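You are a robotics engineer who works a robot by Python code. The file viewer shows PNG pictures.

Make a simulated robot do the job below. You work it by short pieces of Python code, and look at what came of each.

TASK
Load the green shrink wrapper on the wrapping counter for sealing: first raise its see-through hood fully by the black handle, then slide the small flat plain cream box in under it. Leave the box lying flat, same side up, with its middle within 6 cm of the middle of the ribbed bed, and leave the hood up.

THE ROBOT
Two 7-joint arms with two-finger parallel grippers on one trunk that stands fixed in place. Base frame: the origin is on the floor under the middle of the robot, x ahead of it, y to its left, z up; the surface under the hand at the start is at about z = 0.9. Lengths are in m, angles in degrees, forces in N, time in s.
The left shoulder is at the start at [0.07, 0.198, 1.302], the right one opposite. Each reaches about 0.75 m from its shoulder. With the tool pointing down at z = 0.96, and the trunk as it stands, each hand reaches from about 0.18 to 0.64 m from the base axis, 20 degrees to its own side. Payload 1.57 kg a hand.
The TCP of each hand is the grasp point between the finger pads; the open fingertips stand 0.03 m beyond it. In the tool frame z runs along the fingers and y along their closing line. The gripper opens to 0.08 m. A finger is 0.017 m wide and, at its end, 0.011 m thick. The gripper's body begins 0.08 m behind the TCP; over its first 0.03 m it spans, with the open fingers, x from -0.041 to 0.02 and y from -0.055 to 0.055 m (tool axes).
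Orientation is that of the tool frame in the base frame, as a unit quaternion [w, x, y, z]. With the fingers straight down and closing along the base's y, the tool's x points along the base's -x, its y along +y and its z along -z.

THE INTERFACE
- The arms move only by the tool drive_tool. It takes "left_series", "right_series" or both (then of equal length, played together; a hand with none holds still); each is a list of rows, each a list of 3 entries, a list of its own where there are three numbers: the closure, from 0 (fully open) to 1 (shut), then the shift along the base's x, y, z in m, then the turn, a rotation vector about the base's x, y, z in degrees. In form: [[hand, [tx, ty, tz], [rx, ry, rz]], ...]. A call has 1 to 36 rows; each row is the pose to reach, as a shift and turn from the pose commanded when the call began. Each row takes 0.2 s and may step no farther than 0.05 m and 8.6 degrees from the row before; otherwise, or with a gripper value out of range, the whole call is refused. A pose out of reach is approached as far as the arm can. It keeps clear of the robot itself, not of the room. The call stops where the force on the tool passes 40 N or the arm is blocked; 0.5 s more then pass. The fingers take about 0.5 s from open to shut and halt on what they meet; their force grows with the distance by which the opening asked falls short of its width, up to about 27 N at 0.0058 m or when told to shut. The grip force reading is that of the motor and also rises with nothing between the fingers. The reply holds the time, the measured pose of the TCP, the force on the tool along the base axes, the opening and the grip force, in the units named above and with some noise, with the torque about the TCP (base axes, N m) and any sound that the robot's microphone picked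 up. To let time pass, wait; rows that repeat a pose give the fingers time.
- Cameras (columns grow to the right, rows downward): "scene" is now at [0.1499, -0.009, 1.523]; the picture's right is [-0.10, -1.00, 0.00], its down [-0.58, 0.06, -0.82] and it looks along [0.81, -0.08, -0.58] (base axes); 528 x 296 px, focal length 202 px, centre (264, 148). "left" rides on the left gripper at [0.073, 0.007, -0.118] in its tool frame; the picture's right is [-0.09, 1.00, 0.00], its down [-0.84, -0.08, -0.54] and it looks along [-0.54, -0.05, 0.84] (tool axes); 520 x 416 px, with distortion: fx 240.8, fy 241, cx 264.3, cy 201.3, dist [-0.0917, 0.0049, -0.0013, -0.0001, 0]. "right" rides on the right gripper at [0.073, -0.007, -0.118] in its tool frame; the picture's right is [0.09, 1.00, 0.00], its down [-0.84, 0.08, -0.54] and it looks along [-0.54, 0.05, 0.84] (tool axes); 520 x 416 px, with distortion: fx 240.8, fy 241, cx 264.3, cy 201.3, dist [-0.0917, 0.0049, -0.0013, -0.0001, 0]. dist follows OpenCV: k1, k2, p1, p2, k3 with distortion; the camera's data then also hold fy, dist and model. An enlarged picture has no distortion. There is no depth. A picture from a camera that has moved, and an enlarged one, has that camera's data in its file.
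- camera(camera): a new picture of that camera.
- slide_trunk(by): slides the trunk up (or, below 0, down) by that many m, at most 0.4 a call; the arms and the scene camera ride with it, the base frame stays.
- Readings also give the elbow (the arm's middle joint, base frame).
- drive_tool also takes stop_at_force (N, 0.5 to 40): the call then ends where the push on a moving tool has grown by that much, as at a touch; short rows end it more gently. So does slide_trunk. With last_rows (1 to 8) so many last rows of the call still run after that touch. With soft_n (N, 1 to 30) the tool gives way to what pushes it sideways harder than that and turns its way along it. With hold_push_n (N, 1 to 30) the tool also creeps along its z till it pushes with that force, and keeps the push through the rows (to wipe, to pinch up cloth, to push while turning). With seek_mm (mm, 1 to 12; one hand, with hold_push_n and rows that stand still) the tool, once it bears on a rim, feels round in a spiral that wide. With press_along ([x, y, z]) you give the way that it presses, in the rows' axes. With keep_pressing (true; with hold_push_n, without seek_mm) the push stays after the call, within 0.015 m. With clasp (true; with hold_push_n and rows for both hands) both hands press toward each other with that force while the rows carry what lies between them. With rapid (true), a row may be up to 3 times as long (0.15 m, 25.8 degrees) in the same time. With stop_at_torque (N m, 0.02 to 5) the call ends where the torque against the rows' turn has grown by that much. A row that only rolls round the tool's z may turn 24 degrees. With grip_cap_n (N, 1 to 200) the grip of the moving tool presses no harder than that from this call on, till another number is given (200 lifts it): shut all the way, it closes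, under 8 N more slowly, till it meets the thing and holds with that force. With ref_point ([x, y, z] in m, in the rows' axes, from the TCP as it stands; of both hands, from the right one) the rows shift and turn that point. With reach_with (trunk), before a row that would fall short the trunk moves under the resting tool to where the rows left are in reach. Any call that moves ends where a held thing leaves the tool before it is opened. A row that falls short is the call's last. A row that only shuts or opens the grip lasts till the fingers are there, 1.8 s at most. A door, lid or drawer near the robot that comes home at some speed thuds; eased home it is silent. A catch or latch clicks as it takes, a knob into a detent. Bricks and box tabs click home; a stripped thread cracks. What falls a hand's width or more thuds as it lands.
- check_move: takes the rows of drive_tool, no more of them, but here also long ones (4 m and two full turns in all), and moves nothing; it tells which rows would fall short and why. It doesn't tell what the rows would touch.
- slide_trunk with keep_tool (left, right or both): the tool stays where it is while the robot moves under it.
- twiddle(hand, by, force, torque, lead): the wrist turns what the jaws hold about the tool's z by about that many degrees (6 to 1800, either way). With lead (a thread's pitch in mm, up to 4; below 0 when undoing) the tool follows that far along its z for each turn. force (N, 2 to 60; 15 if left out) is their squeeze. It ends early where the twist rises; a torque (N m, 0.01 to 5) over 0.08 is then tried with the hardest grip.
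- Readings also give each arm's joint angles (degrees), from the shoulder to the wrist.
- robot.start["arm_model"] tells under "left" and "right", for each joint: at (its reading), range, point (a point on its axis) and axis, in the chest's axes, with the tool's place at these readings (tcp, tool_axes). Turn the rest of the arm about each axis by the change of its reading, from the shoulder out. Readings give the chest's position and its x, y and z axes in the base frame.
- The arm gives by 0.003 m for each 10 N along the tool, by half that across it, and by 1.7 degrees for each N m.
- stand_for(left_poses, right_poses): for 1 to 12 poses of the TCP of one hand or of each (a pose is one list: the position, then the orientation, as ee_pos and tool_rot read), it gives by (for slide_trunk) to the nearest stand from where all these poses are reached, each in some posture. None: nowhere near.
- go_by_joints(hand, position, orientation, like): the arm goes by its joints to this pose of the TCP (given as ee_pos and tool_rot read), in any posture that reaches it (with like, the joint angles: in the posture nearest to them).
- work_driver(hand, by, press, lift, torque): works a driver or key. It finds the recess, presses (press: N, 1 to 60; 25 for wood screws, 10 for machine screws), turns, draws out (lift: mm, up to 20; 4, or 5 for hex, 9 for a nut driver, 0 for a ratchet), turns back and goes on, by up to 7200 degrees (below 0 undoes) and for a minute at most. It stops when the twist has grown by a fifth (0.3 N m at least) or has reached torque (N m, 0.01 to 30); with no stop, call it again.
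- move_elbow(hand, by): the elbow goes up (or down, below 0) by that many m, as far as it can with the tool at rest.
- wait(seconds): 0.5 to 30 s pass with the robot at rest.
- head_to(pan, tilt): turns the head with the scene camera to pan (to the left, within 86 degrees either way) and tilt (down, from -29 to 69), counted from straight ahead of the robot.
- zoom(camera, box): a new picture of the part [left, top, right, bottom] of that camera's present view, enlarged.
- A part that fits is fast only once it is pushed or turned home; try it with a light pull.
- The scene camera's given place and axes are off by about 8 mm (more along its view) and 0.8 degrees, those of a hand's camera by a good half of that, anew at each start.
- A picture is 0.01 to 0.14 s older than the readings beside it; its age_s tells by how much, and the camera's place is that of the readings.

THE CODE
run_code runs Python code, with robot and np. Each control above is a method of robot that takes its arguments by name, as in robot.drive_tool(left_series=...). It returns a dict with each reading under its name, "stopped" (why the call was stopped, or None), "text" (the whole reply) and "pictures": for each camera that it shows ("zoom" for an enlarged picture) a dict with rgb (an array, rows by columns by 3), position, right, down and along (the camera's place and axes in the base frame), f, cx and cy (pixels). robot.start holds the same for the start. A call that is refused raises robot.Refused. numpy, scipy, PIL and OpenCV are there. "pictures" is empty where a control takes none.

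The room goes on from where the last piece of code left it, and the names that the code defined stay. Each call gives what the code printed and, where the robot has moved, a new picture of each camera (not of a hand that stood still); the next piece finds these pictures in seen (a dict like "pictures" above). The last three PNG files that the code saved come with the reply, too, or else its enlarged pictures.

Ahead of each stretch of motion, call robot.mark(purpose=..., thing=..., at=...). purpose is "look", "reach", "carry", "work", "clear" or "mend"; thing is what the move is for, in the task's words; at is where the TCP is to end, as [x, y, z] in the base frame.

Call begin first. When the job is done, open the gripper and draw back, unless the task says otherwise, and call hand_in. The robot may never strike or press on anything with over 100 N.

Request:
begin()

```text
The code runs in /workdir/runs/start0.
time_s: 0.0
left_ee_pos: [0.4375, 0.1927, 1.4165]
left_tool_rot: [-0.001, 0.0, 1.0, 0.001]
left_contact_force: [-0.5, 1.3, 0.3]
left_ft_torque: [0.01, 0.04, 0.03]
left_gripper_width: 0.08
left_grip_force: 0.1
left_joint angles: [147.8, 31.7, -110.0, 73.8, 133.7, -115.2, 43.4]
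left_elbow: [0.1937, 0.3039, 1.4908]
right_ee_pos: [0.4464, -0.1494, 1.4168]
right_tool_rot: [0.0, 0.0, 1.0, 0.0]
right_contact_force: [0.7, -0.8, -0.2]
right_ft_torque: [0.01, 0.03, 0.01]
right_gripper_width: 0.0799
right_grip_force: 0.1
right_joint angles: [143.6, 25.3, -105.0, 69.1, 132.8, -115.2, 47.2]
right_elbow: [0.2196, -0.2811, 1.4894]
trunk travel left (down, up): [-0.875, 0.065]
chest position: [0.0033, -0.0004, 1.3013]
chest axes: [[1.0, 0.0004, -0.0026], [-0.0004, 1.0, -0.0001], [0.0026, 0.0001, 1.0]]
head pan, tilt: [-5.5, 35.2]
at 0 s; pictures: scene, right, left
```

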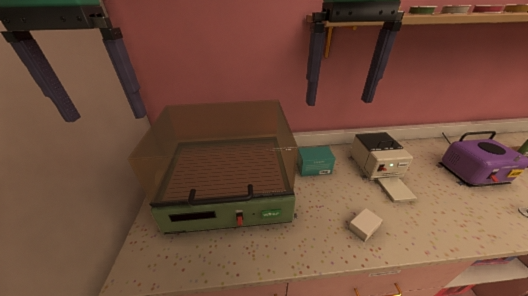

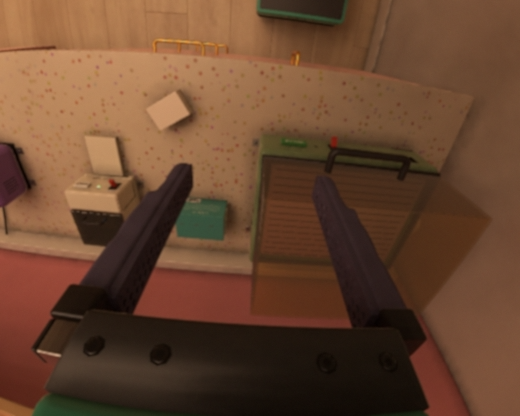

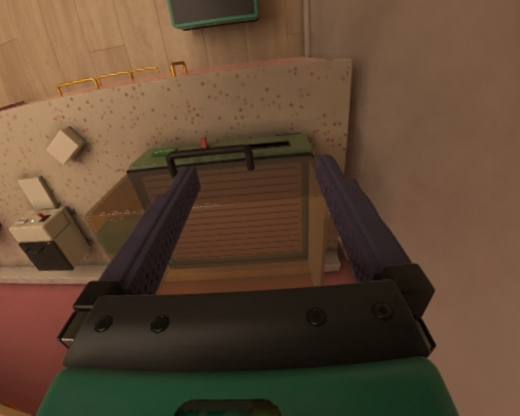

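```python
import numpy as np, cv2, pickle
from PIL import Image
S0=robot.start
print(S0.keys())
for k,v in S0['pictures'].items():
    print(k,{a:(b if a!='rgb' else b.shape) for a,b in v.items()})
print(S0['arm_model'])
z1=robot.zoom(camera='scene',box=[120,85,320,245])
z2=robot.zoom(camera='scene',box=[290,120,440,250])
for z in (z1,z2):
    print({a:(b if a!='rgb' else b.shape) for a,b in z['pictures']['zoom'].items()})
```

```text
dict_keys(['stopped', 'text', 'time_s', 'left_ee_pos', 'left_tool_rot', 'left_contact_force', 'left_ft_torque', 'left_gripper_width', 'left_grip_force', 'left_joint angles', 'left_elbow', 'right_ee_pos', 'right_tool_rot', 'right_contact_force', 'right_ft_torque', 'right_gripper_width', 'right_grip_force', 'right_joint angles', 'right_elbow', 'trunk travel left (down, up)', 'chest position', 'chest axes', 'head pan, tilt', 'pictures', 'arm_model'])
scene {'position': array([ 0.1499, -0.009 ,  1.523 ]), 'right': array([-9.590e-02, -9.954e-01,  4.000e-04]), 'down': array([-0.5761,  0.0552, -0.8155]), 'along': array([ 0.8117, -0.0784, -0.5787]), 'f': 202.5, 'cx': 264.0, 'cy': 148.0, 'age_s': 0.052, 'rgb': (296, 528, 3)}
right {'position': array([ 0.3736, -0.1572,  1.5336]), 'right': array([-9.060e-02,  9.959e-01,  7.000e-04]), 'down': array([0.8372, 0.0759, 0.5416]), 'along': array([ 0.5393,  0.0497, -0.8407]), 'f': 240.8, 'cx': 264.3, 'cy': 201.3, 'fy': 241.0, 'dist': array([-0.0917,  0.0049, -0.0013, -0.0001,  0.    ]), 'model': 'radial', 'age_s': 0.05, 'rgb': (416, 520, 3)}
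left {'position': array([0.3652, 0.1983, 1.5338]), 'right': array([9.320e-02, 9.956e-01, 7.000e-04]), 'down': array([ 0.8367, -0.0786,  0.542 ]), 'along': array([ 0.5397, -0.05  , -0.8403]), 'f': 240.8, 'cx': 264.3, 'cy': 201.3, 'fy': 241.0, 'dist': array([-0.0917,  0.0049, -0.0013, -0.0001,  0.    ]), 'model': 'radial', 'age_s': 0.049, 'rgb': (416, 520, 3)}
{'left': {'at': [147.75, 31.67, -109.96, 73.81, 133.69, -115.19, 43.42], 'range': [[-66.0, 170.0], [-23.0, 147.0], [-147.0, 147.0], [2.0, 144.0], [-164.0, 164.0], [-115.0, 115.0], [-172.0, 172.0]], 'point': [[0.0667, 0.1333, 0.0005], [0.0667, 0.1982, 0.0005], [0.1006, 0.2375, 0.0545], [0.195, 0.3071, 0.1872], [0.2626, 0.2706, 0.2437], [0.4292, 0.1917, 0.3269], [0.4294, 0.1917, 0.2719]], 'axis': [[0.0, -1.0, -0.0001], [-0.8471, -0.0001, 0.5314], [-0.4522, -0.525, -0.721], [0.701, 0.2906, -0.6513], [-0.6557, 0.6219, -0.4282], [-0.6871, -0.7266, -0.0032], [-0.0043, -0.0004, 1.0]], 'slides': [False, False, False, False, False, False, False], 'tcp': [0.4301, 0.1918, 0.1169], 'tool_axes': [[-1.0, -0.0003, -0.0043], [-0.0003, 1.0, 0.0004], [0.0043, 0.0004, -1.0]]}, 'right': {'at': [143.57, 25.3, -104.96, 69.08, 132.84, -115.15, 47.21], 'range': [[-66.0, 170.0], [-23.0, 147.0], [-147.0, 147.0], [2.0, 144.0], [-164.0, 164.0], [-115.0, 115.0], [-172.0, 172.0]], 'point': [[0.0667, -0.1337, 0.0005], [0.0667, -0.1985, 0.0004], [0.1068, -0.2306, 0.0551], [0.2129, -0.2811, 0.1875], [0.2783, -0.2403, 0.2438], [0.4394, -0.1508, 0.327], [0.4396, -0.1507, 0.272]], 'axis': [[0.0, -1.0, -0.0001], [0.8062, 0.0001, -0.5917], [0.5349, -0.4275, 0.7288], [-0.7135, 0.2333, 0.6606], [0.6136, 0.6632, 0.4285], [0.7331, -0.6801, 0.0028], [0.0047, 0.0009, -1.0]], 'slides': [False, False, False, False, False, False, False], 'tcp': [0.4403, -0.1506,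 0.117], 'tool_axes': [[-1.0, 0.0011, -0.0047], [0.0011, 1.0, 0.0009], [0.0047, 0.0009, -1.0]]}}
{'position': array([ 0.1499, -0.009 ,  1.523 ]), 'right': array([-9.590e-02, -9.954e-01,  4.000e-04]), 'down': array([-0.5761,  0.0552, -0.8155]), 'along': array([ 0.8117, -0.0784, -0.5787]), 'f': 374.5, 'cx': 345.4, 'cy': 116.5, 'age_s': 0.052, 'rgb': (296, 528, 3)}
{'position': array([ 0.1499, -0.009 ,  1.523 ]), 'right': array([-9.590e-02, -9.954e-01,  4.000e-04]), 'down': array([-0.5761,  0.0552, -0.8155]), 'along': array([ 0.8117, -0.0784, -0.5787]), 'f': 461.0, 'cx': 34.0, 'cy': 63.8, 'age_s': 0.052, 'rgb': (296, 528, 3)}
at 0 s; pictures: 002_zoom.png, 003_zoom.png
```

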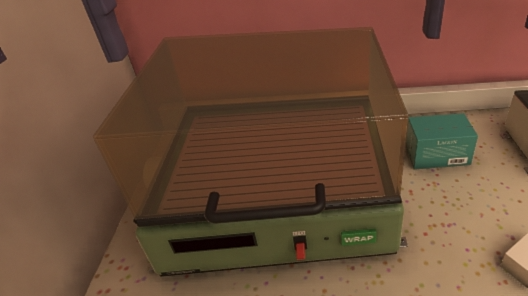

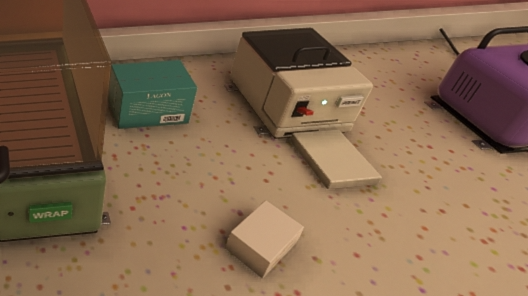

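```python
def zoom(cam,box):
    return robot.zoom(camera=cam,box=box)['pictures']['zoom']
def ray(p,u,v):
    f=p['f']; fy=p.get('fy',f)
    if 'dist' in p:
        K=np.array([[f,0,p['cx']],[0,fy,p['cy']],[0,0,1]])
        x,y=cv2.undistortPoints(np.array([[[u,v]]],float),K,np.array(p['dist'],float)).ravel()
    else:
        x=(u-p['cx'])/f; y=(v-p['cy'])/fy
    d=np.array(p['along'])+x*np.array(p['right'])+y*np.array(p['down'])
    return np.array(p['position']),d/np.linalg.norm(d)
def onz(p,u,v,z):
    o,d=ray(p,u,v); return o+d*(z-o[2])/d[2]
def tri(obs):
    A=np.zeros((3,3));b=np.zeros(3);rs=[]
    for p,u,v in obs:
        o,d=ray(p,u,v);M=np.eye(3)-np.outer(d,d);A+=M;b+=M@o;rs.append((o,M))
    X=np.linalg.solve(A,b)
    return X,[round(float(np.linalg.norm(M@(X-o))),4) for o,M in rs]
def proj(p,X):
    X=np.atleast_2d(X)-np.array(p['position'])
    c=np.stack([X@np.array(p['right']),X@np.array(p['down']),X@np.array(p['along'])],1)
    f=p['f']; fy=p.get('fy',f)
    K=np.array([[f,0,p['cx']],[0,fy,p['cy']],[0,0,1]])
    D=np.array(p['dist'],float) if 'dist' in p else np.zeros(5)
    return cv2.projectPoints(c.astype(float),np.zeros(3),np.zeros(3),K,D)[0].reshape(-1,2)
def save(p,name,s=2):
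    im=Image.fromarray(p['rgb']); im=im.resize((im.width*s,im.height*s),Image.BICUBIC); im.save(name)
np.set_printoptions(precision=4,suppress=True)
Hs=zoom('scene',[145,170,305,245])
Hr=zoom('right',[245,110,455,230])
Hl=zoom('left',[115,105,335,225])
save(Hs,'Hs.png');save(Hr,'Hr.png');save(Hl,'Hl.png')
```

```text
at 0 s; pictures: Hs.png, Hr.png, Hl.png
```

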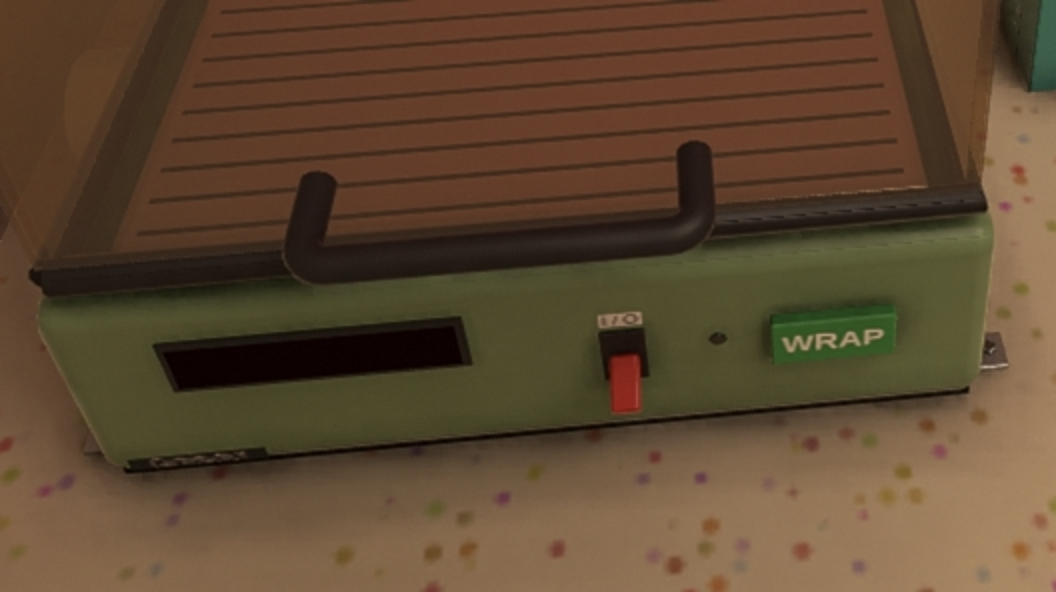

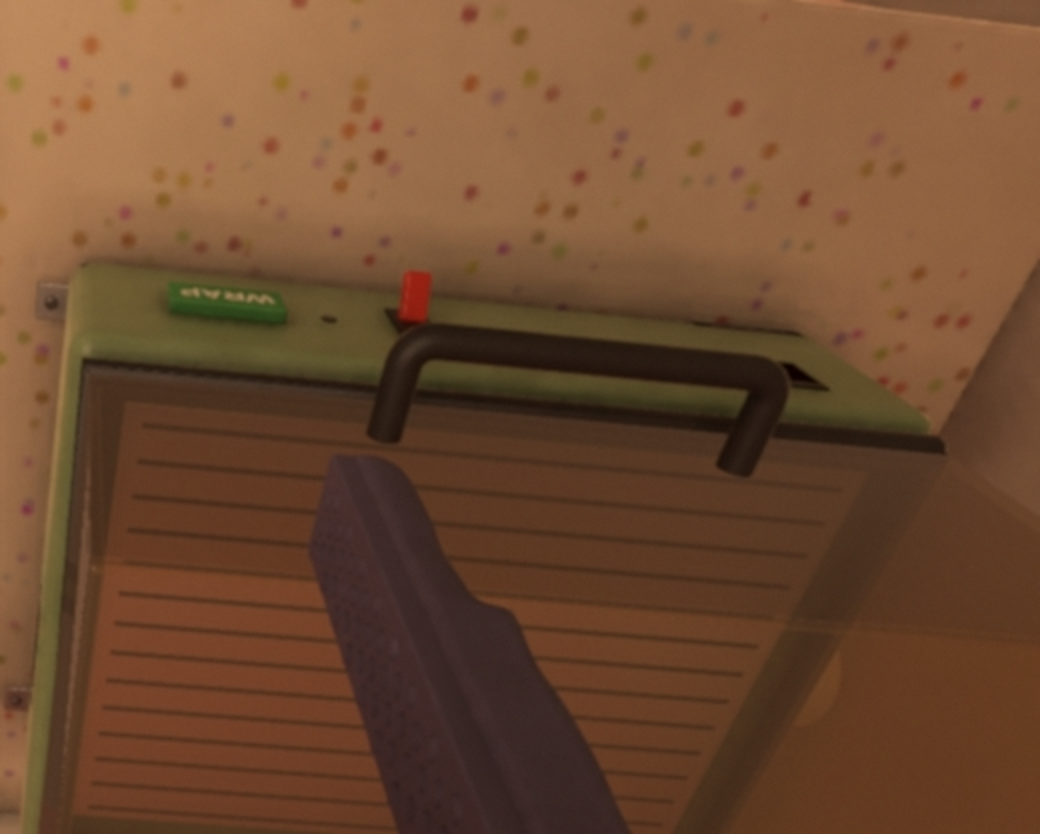

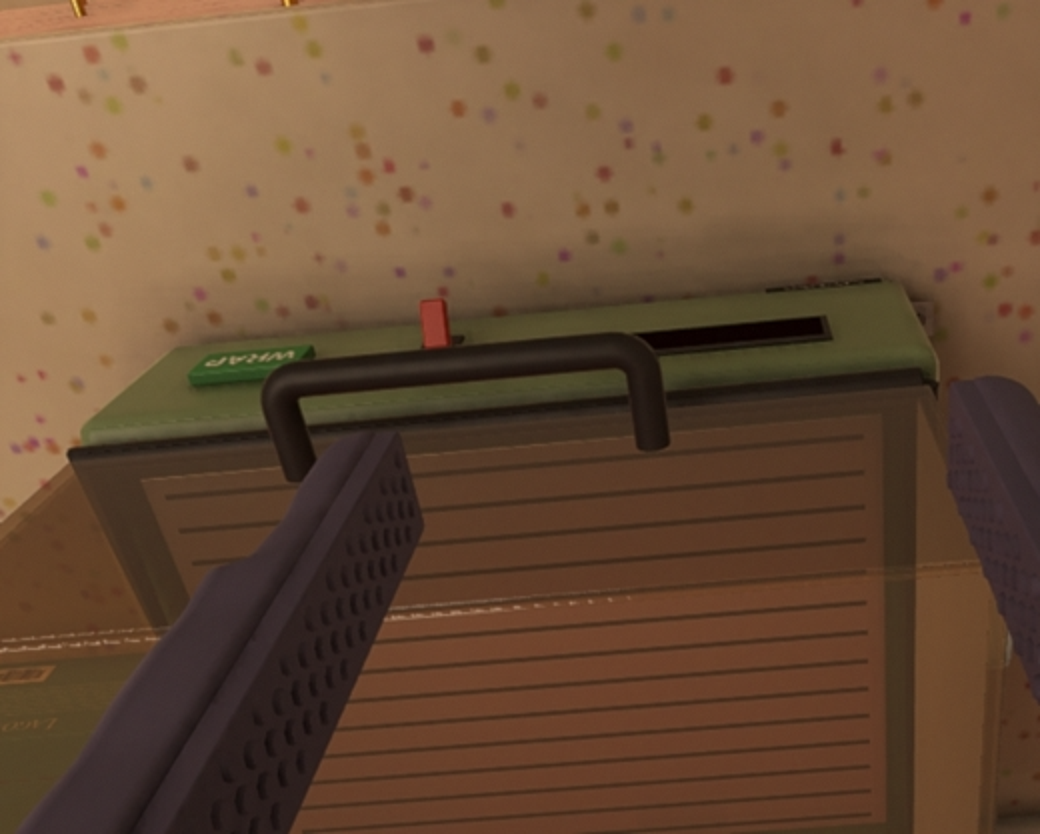

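```python
F={'hR_att':((694,150),(385,435),(300,478)),'hL_att':((318,180),(737,468),(652,443)),
'hR_c':((693,232),(412,345),(285,385)),'hL_c':((305,262),(770,378),(640,352)),
'sw':((626,400),(417,278),(433,305)),'trimL':((35,280),(942,445),(935,378)),'trimR':((983,197),(85,368),(72,455)),
'red':((557,549),(471,192),(508,209)),'purple':((503,497),(503,248),(564,256)),'or':((710,525),(341,186),(383,228)),
'red2':((802,550),(270,146),(302,205)),'pur2':((701,478),(336,232),(400,272))}
for k,v in F.items():
    obs=[(p,u/2,w/2) for p,(u,w) in zip((Hs,Hr,Hl),v)]
    print(k,*tri(obs),' hands only',tri(obs[1:])[0])
Ws=zoom('scene',[120,90,320,240])
Wr=zoom('right',[235,120,505,336])
Wl=zoom('left',[75,120,355,320])
save(Ws,'Ws.png');save(Wr,'Wr.png');save(Wl,'Wl.png')
```

```text
hR_att [ 0.5726 -0.0086  1.091 ] [0.0008, 0.0014, 0.0007]  hands only [ 0.5724 -0.0083  1.092 ]
hL_att [0.5726 0.1533 1.0895] [0.0016, 0.0035, 0.0025]  hands only [0.5725 0.1524 1.0913]
hR_c [ 0.532  -0.0054  1.084 ] [0.0015, 0.0027, 0.0018]  hands only [ 0.5318 -0.0046  1.0853]
hL_c [0.5314 0.1527 1.0849] [0.0013, 0.0033, 0.0022]  hands only [0.5314 0.1521 1.087 ]
sw [0.5406 0.0311 0.9582] [0.0013, 0.0023, 0.0015]  hands only [0.5405 0.0317 0.9596]
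trimL [0.5763 0.2892 1.0344] [0.0022, 0.0033, 0.0025]  hands only [0.5761 0.2872 1.0366]
trimR [ 0.573  -0.1417  1.0436] [0.0024, 0.0014, 0.0024]  hands only [ 0.5731 -0.1408  1.0422]
red [0.508  0.069  0.8941] [0.0027, 0.0033, 0.0008]  hands only [0.5079 0.0694 0.8996]
purple [0.5373 0.0965 0.8943] [0.0023, 0.003, 0.0009]  hands only [0.537  0.0964 0.8992]
or [ 0.5115 -0.0048  0.8955] [0.0026, 0.003, 0.0005]  hands only [ 0.5114 -0.0036  0.8997]
red2 [ 0.4947 -0.048   0.8945] [0.0027, 0.0027, 0.0004]  hands only [ 0.4947 -0.0465  0.8981]
pur2 [ 0.5375 -0.0017  0.8942] [0.0024, 0.0027, 0.0004]  hands only [ 0.5373 -0.0007  0.8982]
at 0 s; pictures: Ws.png, Wr.png, Wl.png
```

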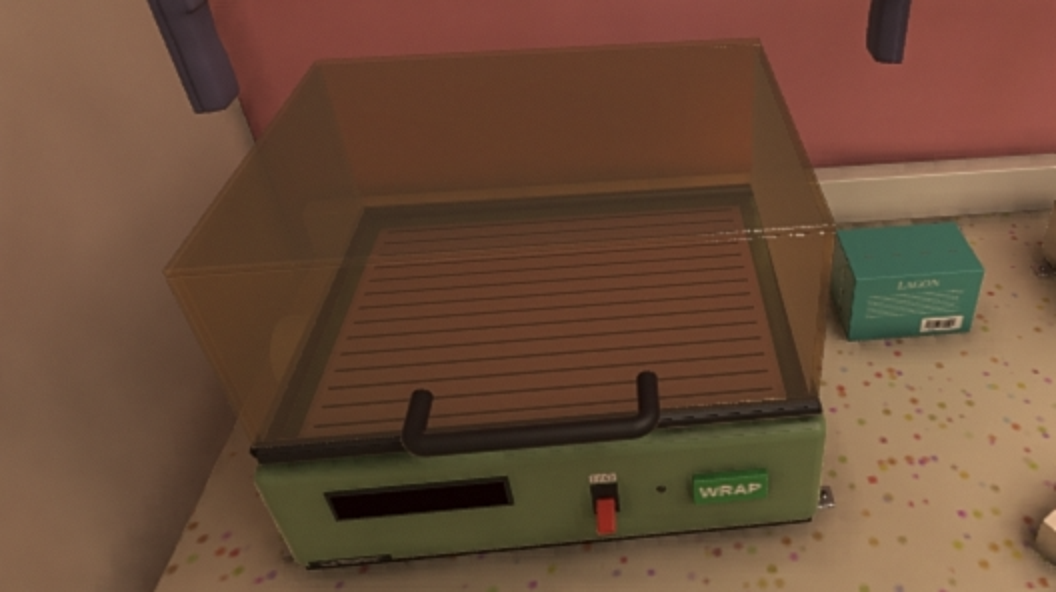

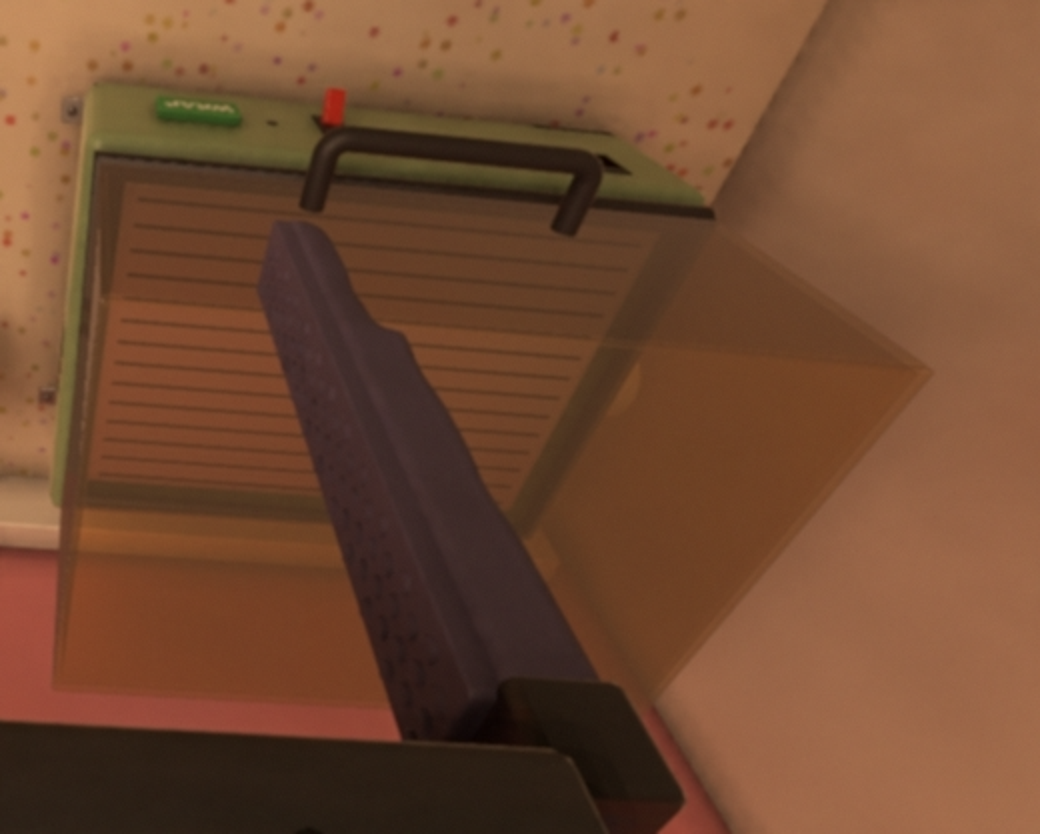

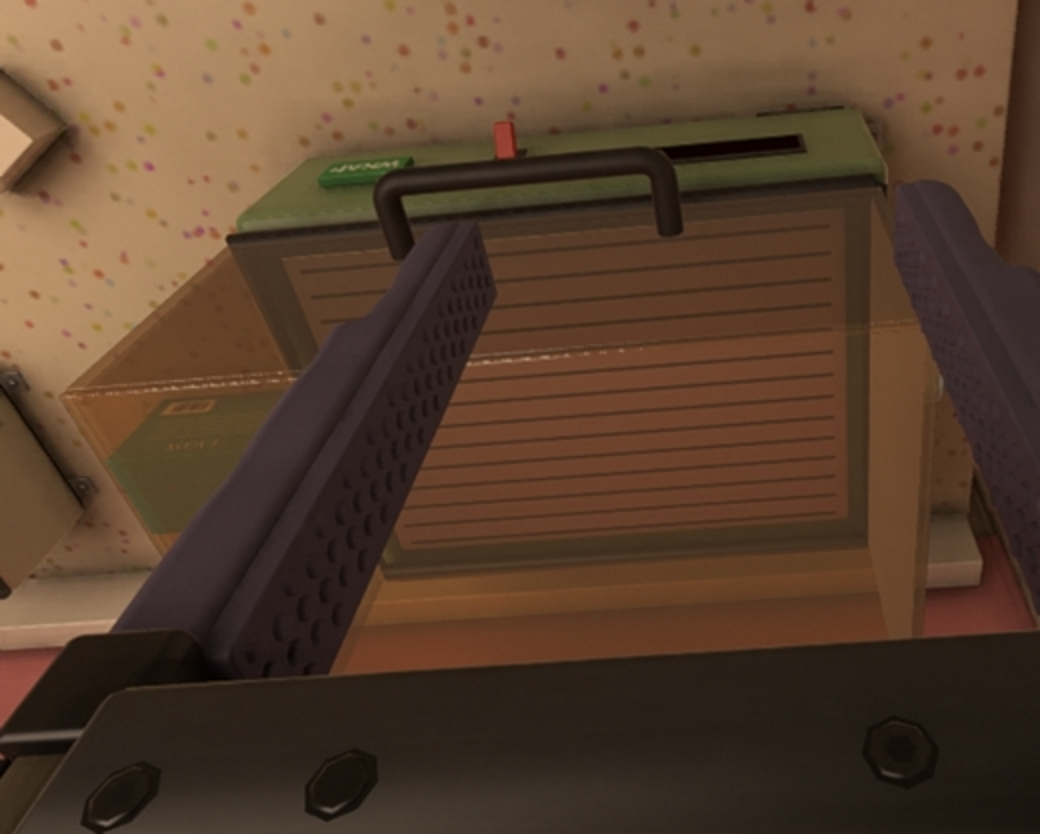

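```python
F={'bedFR':(None,(127,183),(283,257)),'bedFL':(None,(660,228),(845,208)),'bedBR':((738,206),(86,481),(400,549)),'bedBL':((381,229),None,(848,517)),
'topFL':((165,271),(934,371),None),'topFR':((834,225),None,(63,395)),'topBR':((759,39),(54,689),None),'topBL':((317,61),(652,706),None),
'frameBR':((751,186),None,(386,580)),'frameBL':((365,208),None,(868,546))}
for k,v in F.items():
    obs=[(p,q[0]/2,q[1]/2) for p,q in zip((Ws,Wr,Wl),v) if q]
    print(k,*tri(obs))
Bs=zoom('scene',[325,200,413,250])
Br=zoom('right',[125,75,213,145])
Bl=zoom('left',[22,110,110,180])
save(Bs,'Bs.png');save(Br,'Br.png');save(Bl,'Bl.png')
```

```text
bedFR [ 0.594  -0.118   1.0305] [0.0015, 0.0015]
bedFL [0.5949 0.2629 1.0286] [0.0017, 0.0017]
bedBR [ 0.8751 -0.1215  1.0334] [0.0022, 0.0023, 0.0025]
bedBL [0.8695 0.2625 1.0333] [0.0003, 0.0003]
topFL [0.5854 0.2967 1.2042] [0.0013, 0.0013]
topFR [ 0.5726 -0.1369  1.2159] [0.0028, 0.0028]
topBR [ 0.8966 -0.1398  1.2162] [0.0022, 0.0022]
topBL [0.8756 0.2788 1.2189] [0.0021, 0.0021]
frameBR [ 0.8942 -0.136   1.0469] [0.0004, 0.0004]
frameBL [0.8826 0.2767 1.0533] [0.0014, 0.0014]
at 0 s; pictures: Bs.png, Br.png, Bl.png
```

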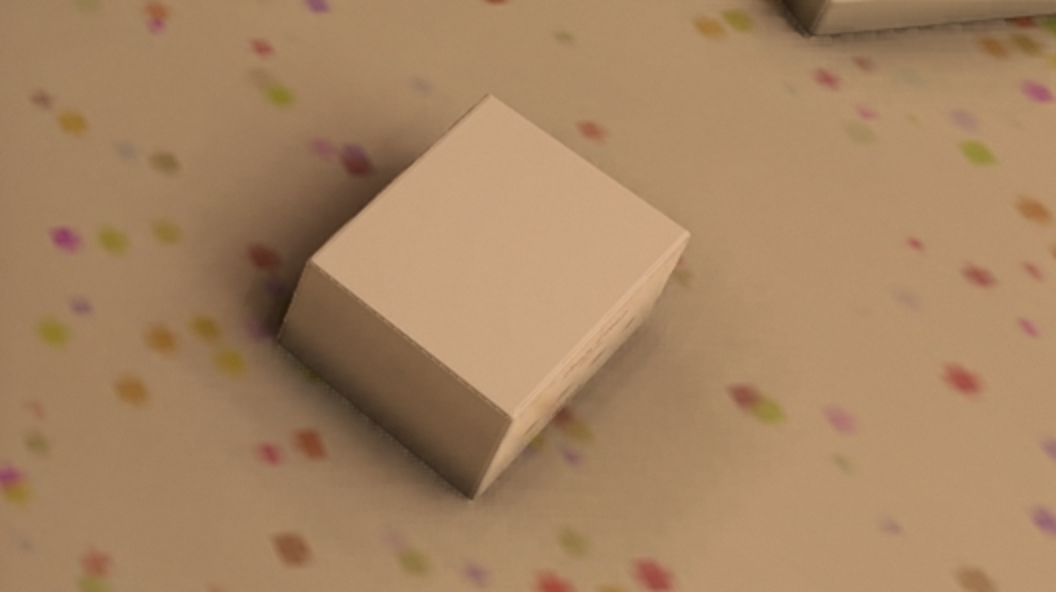

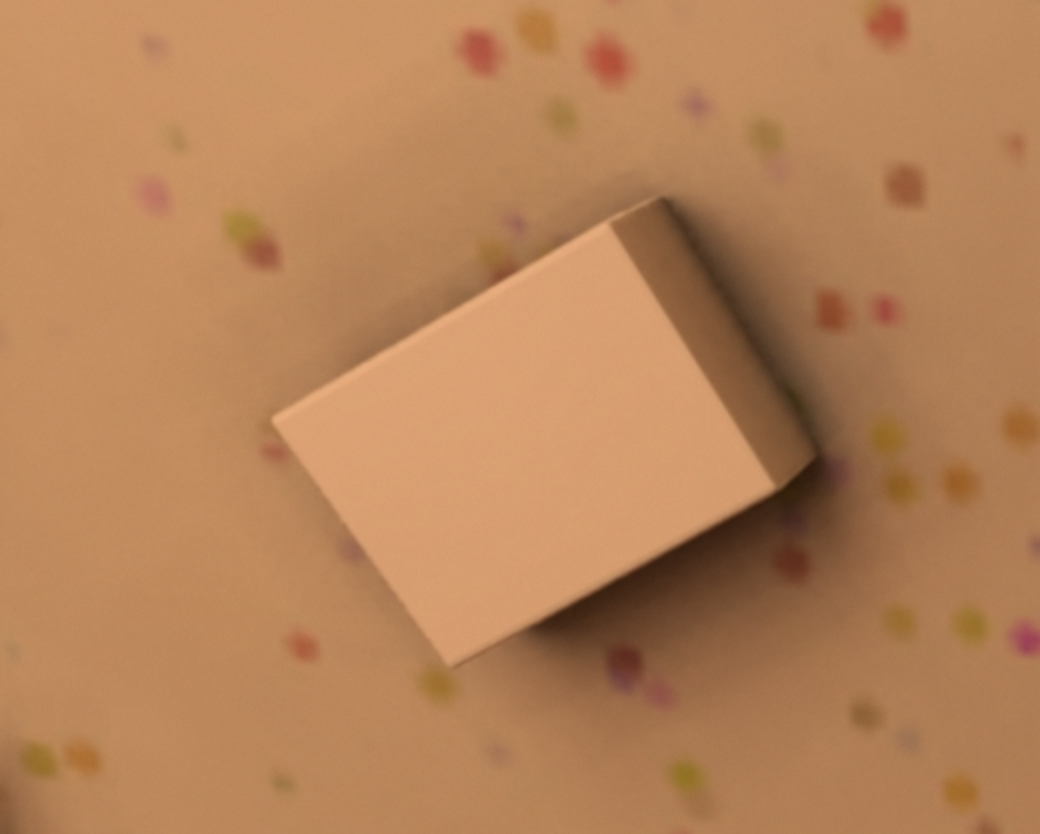

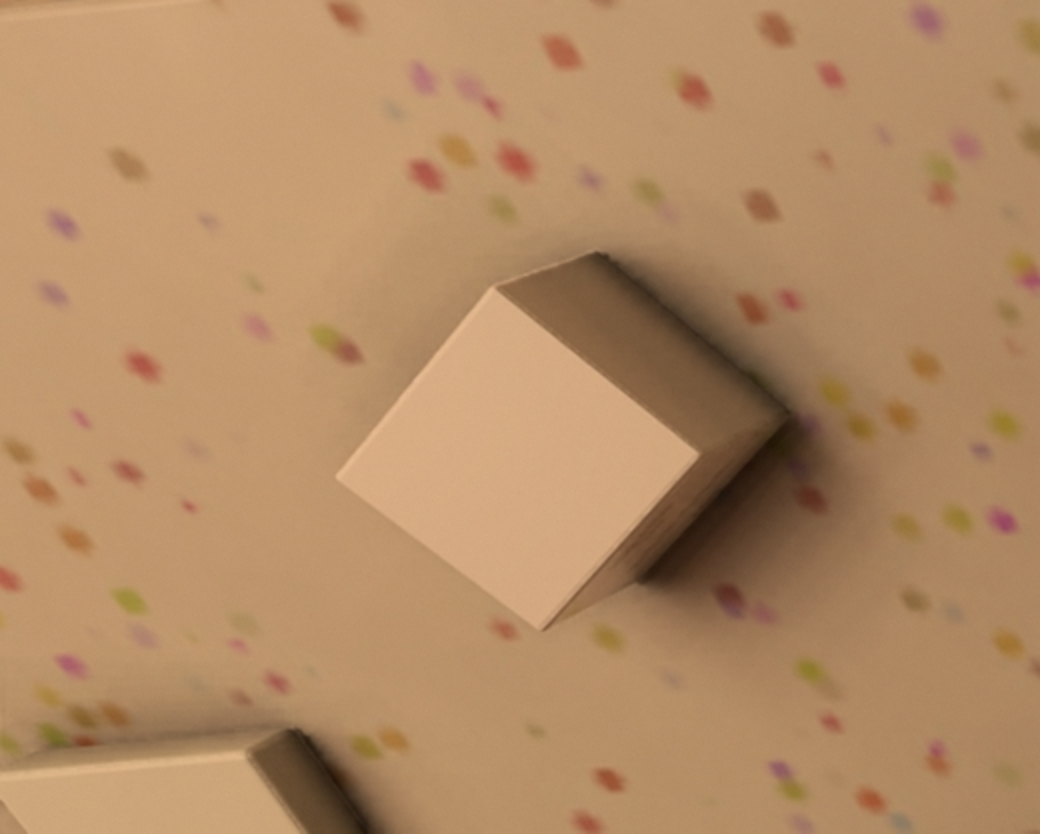

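```python
F={'near':((512,417),(609,223),(495,288)),'left':((310,261),(778,489),(699,454)),'far':((490,95),(451,666),(541,630)),'right':((690,235),(272,419),(336,477)),
'nearB':((474,498),(664,197),(600,252)),'leftB':((277,342),(817,455),(790,412))}
BX={}
for k,v in F.items():
    obs=[(p,q[0]/2,q[1]/2) for p,q in zip((Bs,Br,Bl),v) if q]
    BX[k]=tri(obs[1:])[0]
    print(k,*tri(obs),BX[k])
for a,b in (('near','left'),('left','far'),('far','right'),('right','near')):
    d=BX[b]-BX[a];print(a,b,np.linalg.norm(d),np.degrees(np.arctan2(d[1],d[0])))
Ts=zoom('scene',[340,125,450,210]);Tr=zoom('right',[50,120,170,250]);Rs=zoom('scene',[400,100,528,296])
save(Ts,'Ts.png');save(Tr,'Tr.png');save(Rs,'Rs.png')
```

```text
near [ 0.4729 -0.3587  0.9371] [0.0051, 0.0029, 0.0028] [ 0.473  -0.3563  0.9358]
left [ 0.5231 -0.3273  0.9373] [0.0043, 0.0025, 0.0021] [ 0.5231 -0.325   0.9369]
far [ 0.5703 -0.4045  0.9376] [0.005, 0.0025, 0.003] [ 0.5707 -0.4038  0.9339]
right [ 0.5194 -0.4358  0.9375] [0.0053, 0.0029, 0.0032] [ 0.5197 -0.4347  0.9344]
nearB [ 0.473  -0.3594  0.8976] [0.0058, 0.0033, 0.0032] [ 0.4731 -0.3567  0.8963]
leftB [ 0.5245 -0.3289  0.8964] [0.0041, 0.0022, 0.002] [ 0.5245 -0.3268  0.8958]
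near left 0.05915027897256774 32.053685609473156
left far 0.09218756573161012 -58.87246240332618
far right 0.05963344362401936 -148.8659416278493
right near 0.09120127196365914 120.81285690534921
at 0 s; pictures: Ts.png, Tr.png, Rs.png
```

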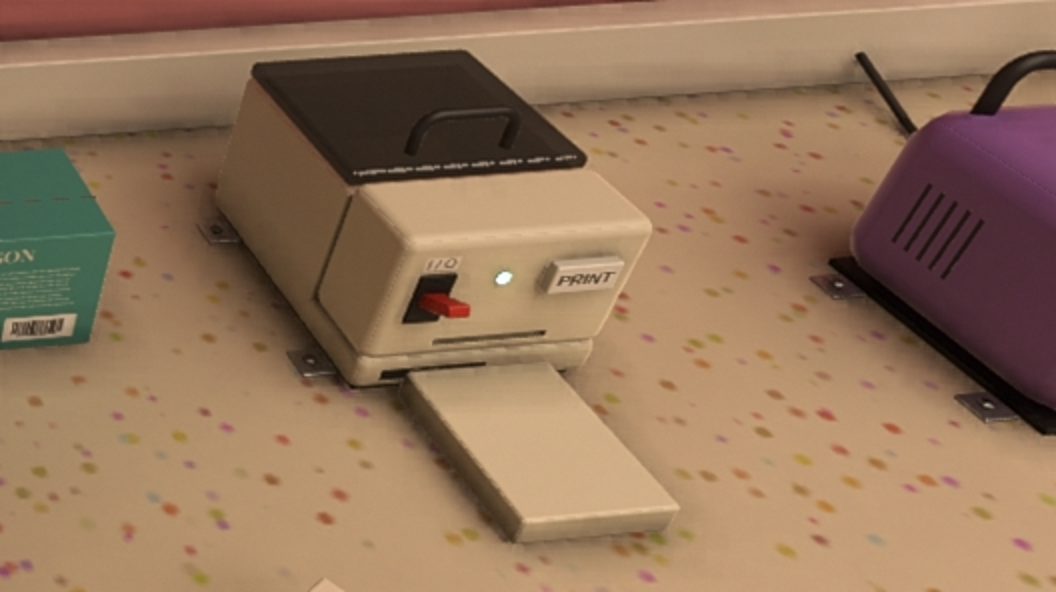

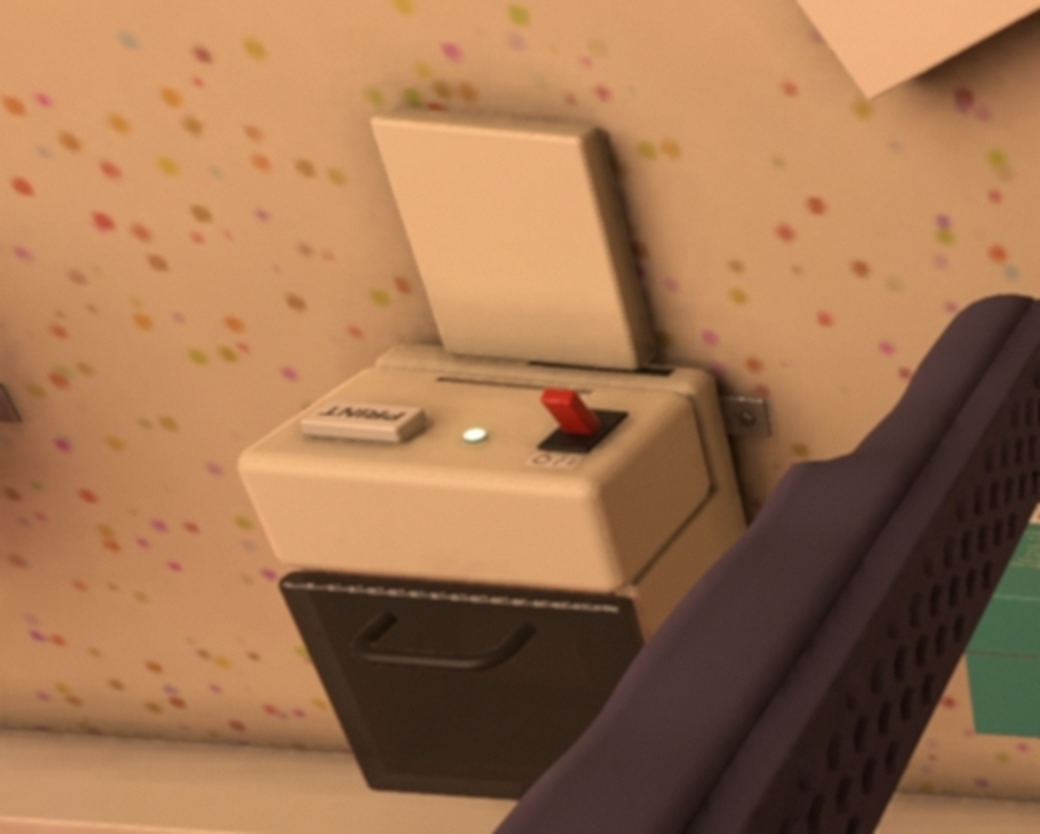

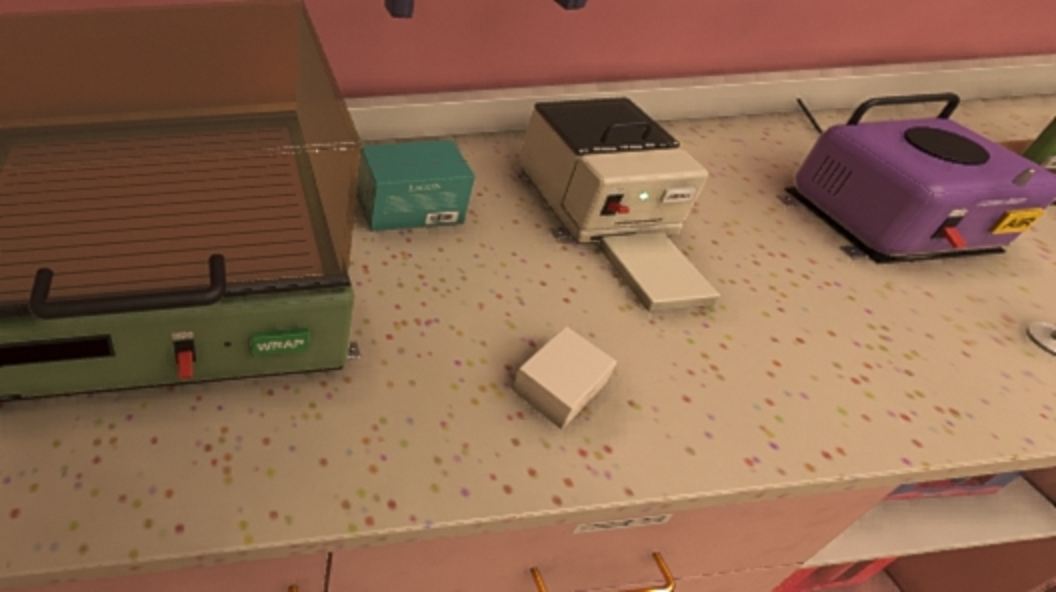

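```python
A=zoom('scene',[140,95,228,175]);B=zoom('scene',[240,90,328,160]);C=zoom('left',[270,170,360,300])
save(A,'A.png');save(B,'B.png');save(C,'C.png')
```

```text
at 0 s; pictures: A.png, B.png, C.png
```

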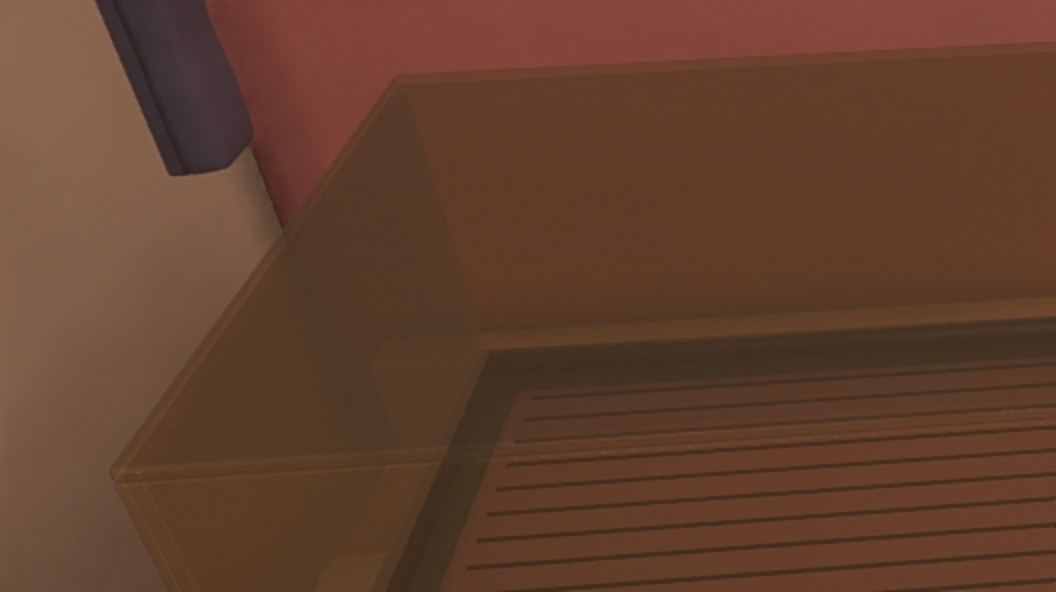

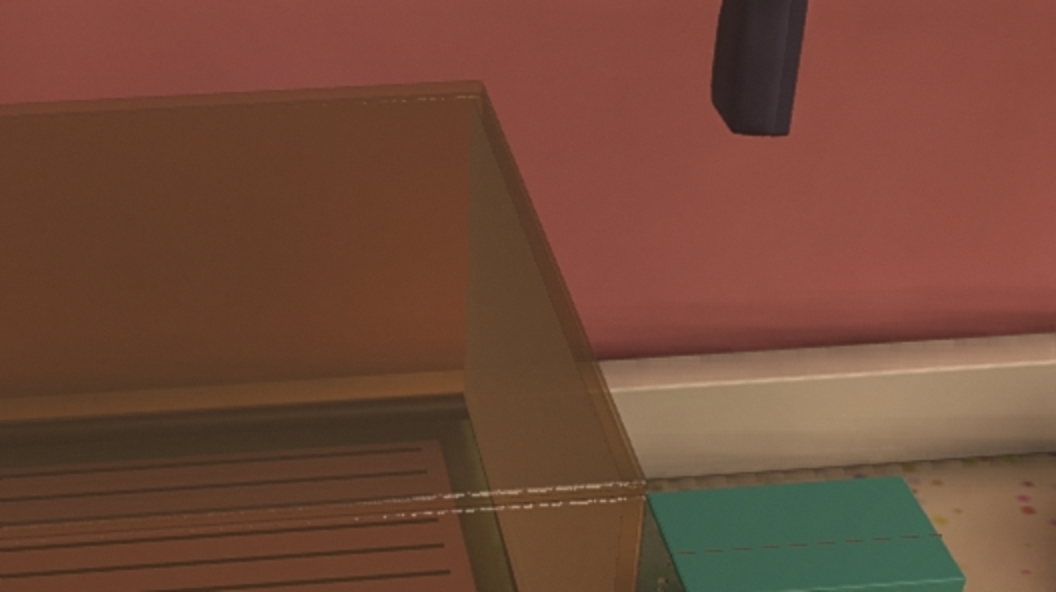

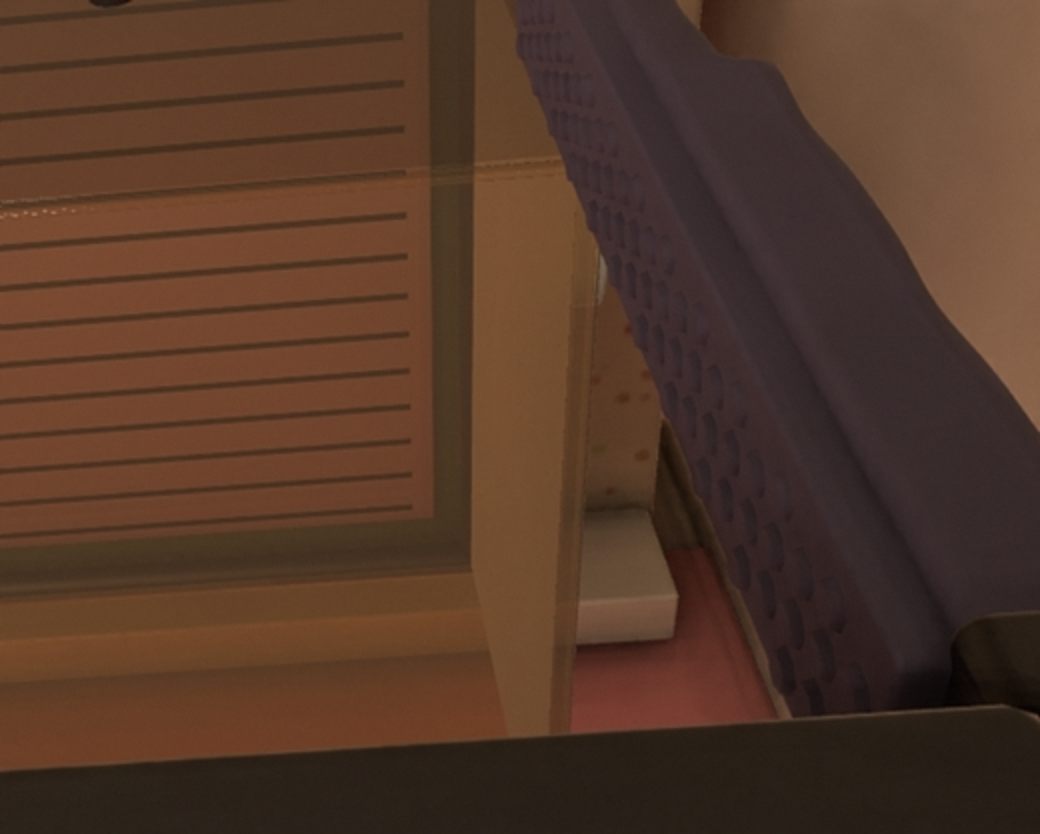

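```python
D=zoom('right',[230,220,350,320]);E=zoom('right',[350,190,500,320]);G=zoom('left',[160,230,340,300])
def bright(p,name,s=2,g=1.8):
    im=np.clip(p['rgb'].astype(float)*g,0,255).astype(np.uint8)
    im=Image.fromarray(im); im.resize((im.width*s,im.height*s),Image.BICUBIC).save(name)
bright(D,'D.png');bright(E,'E.png');bright(G,'G.png')
```

```text
at 0 s; pictures: D.png, E.png, G.png
```

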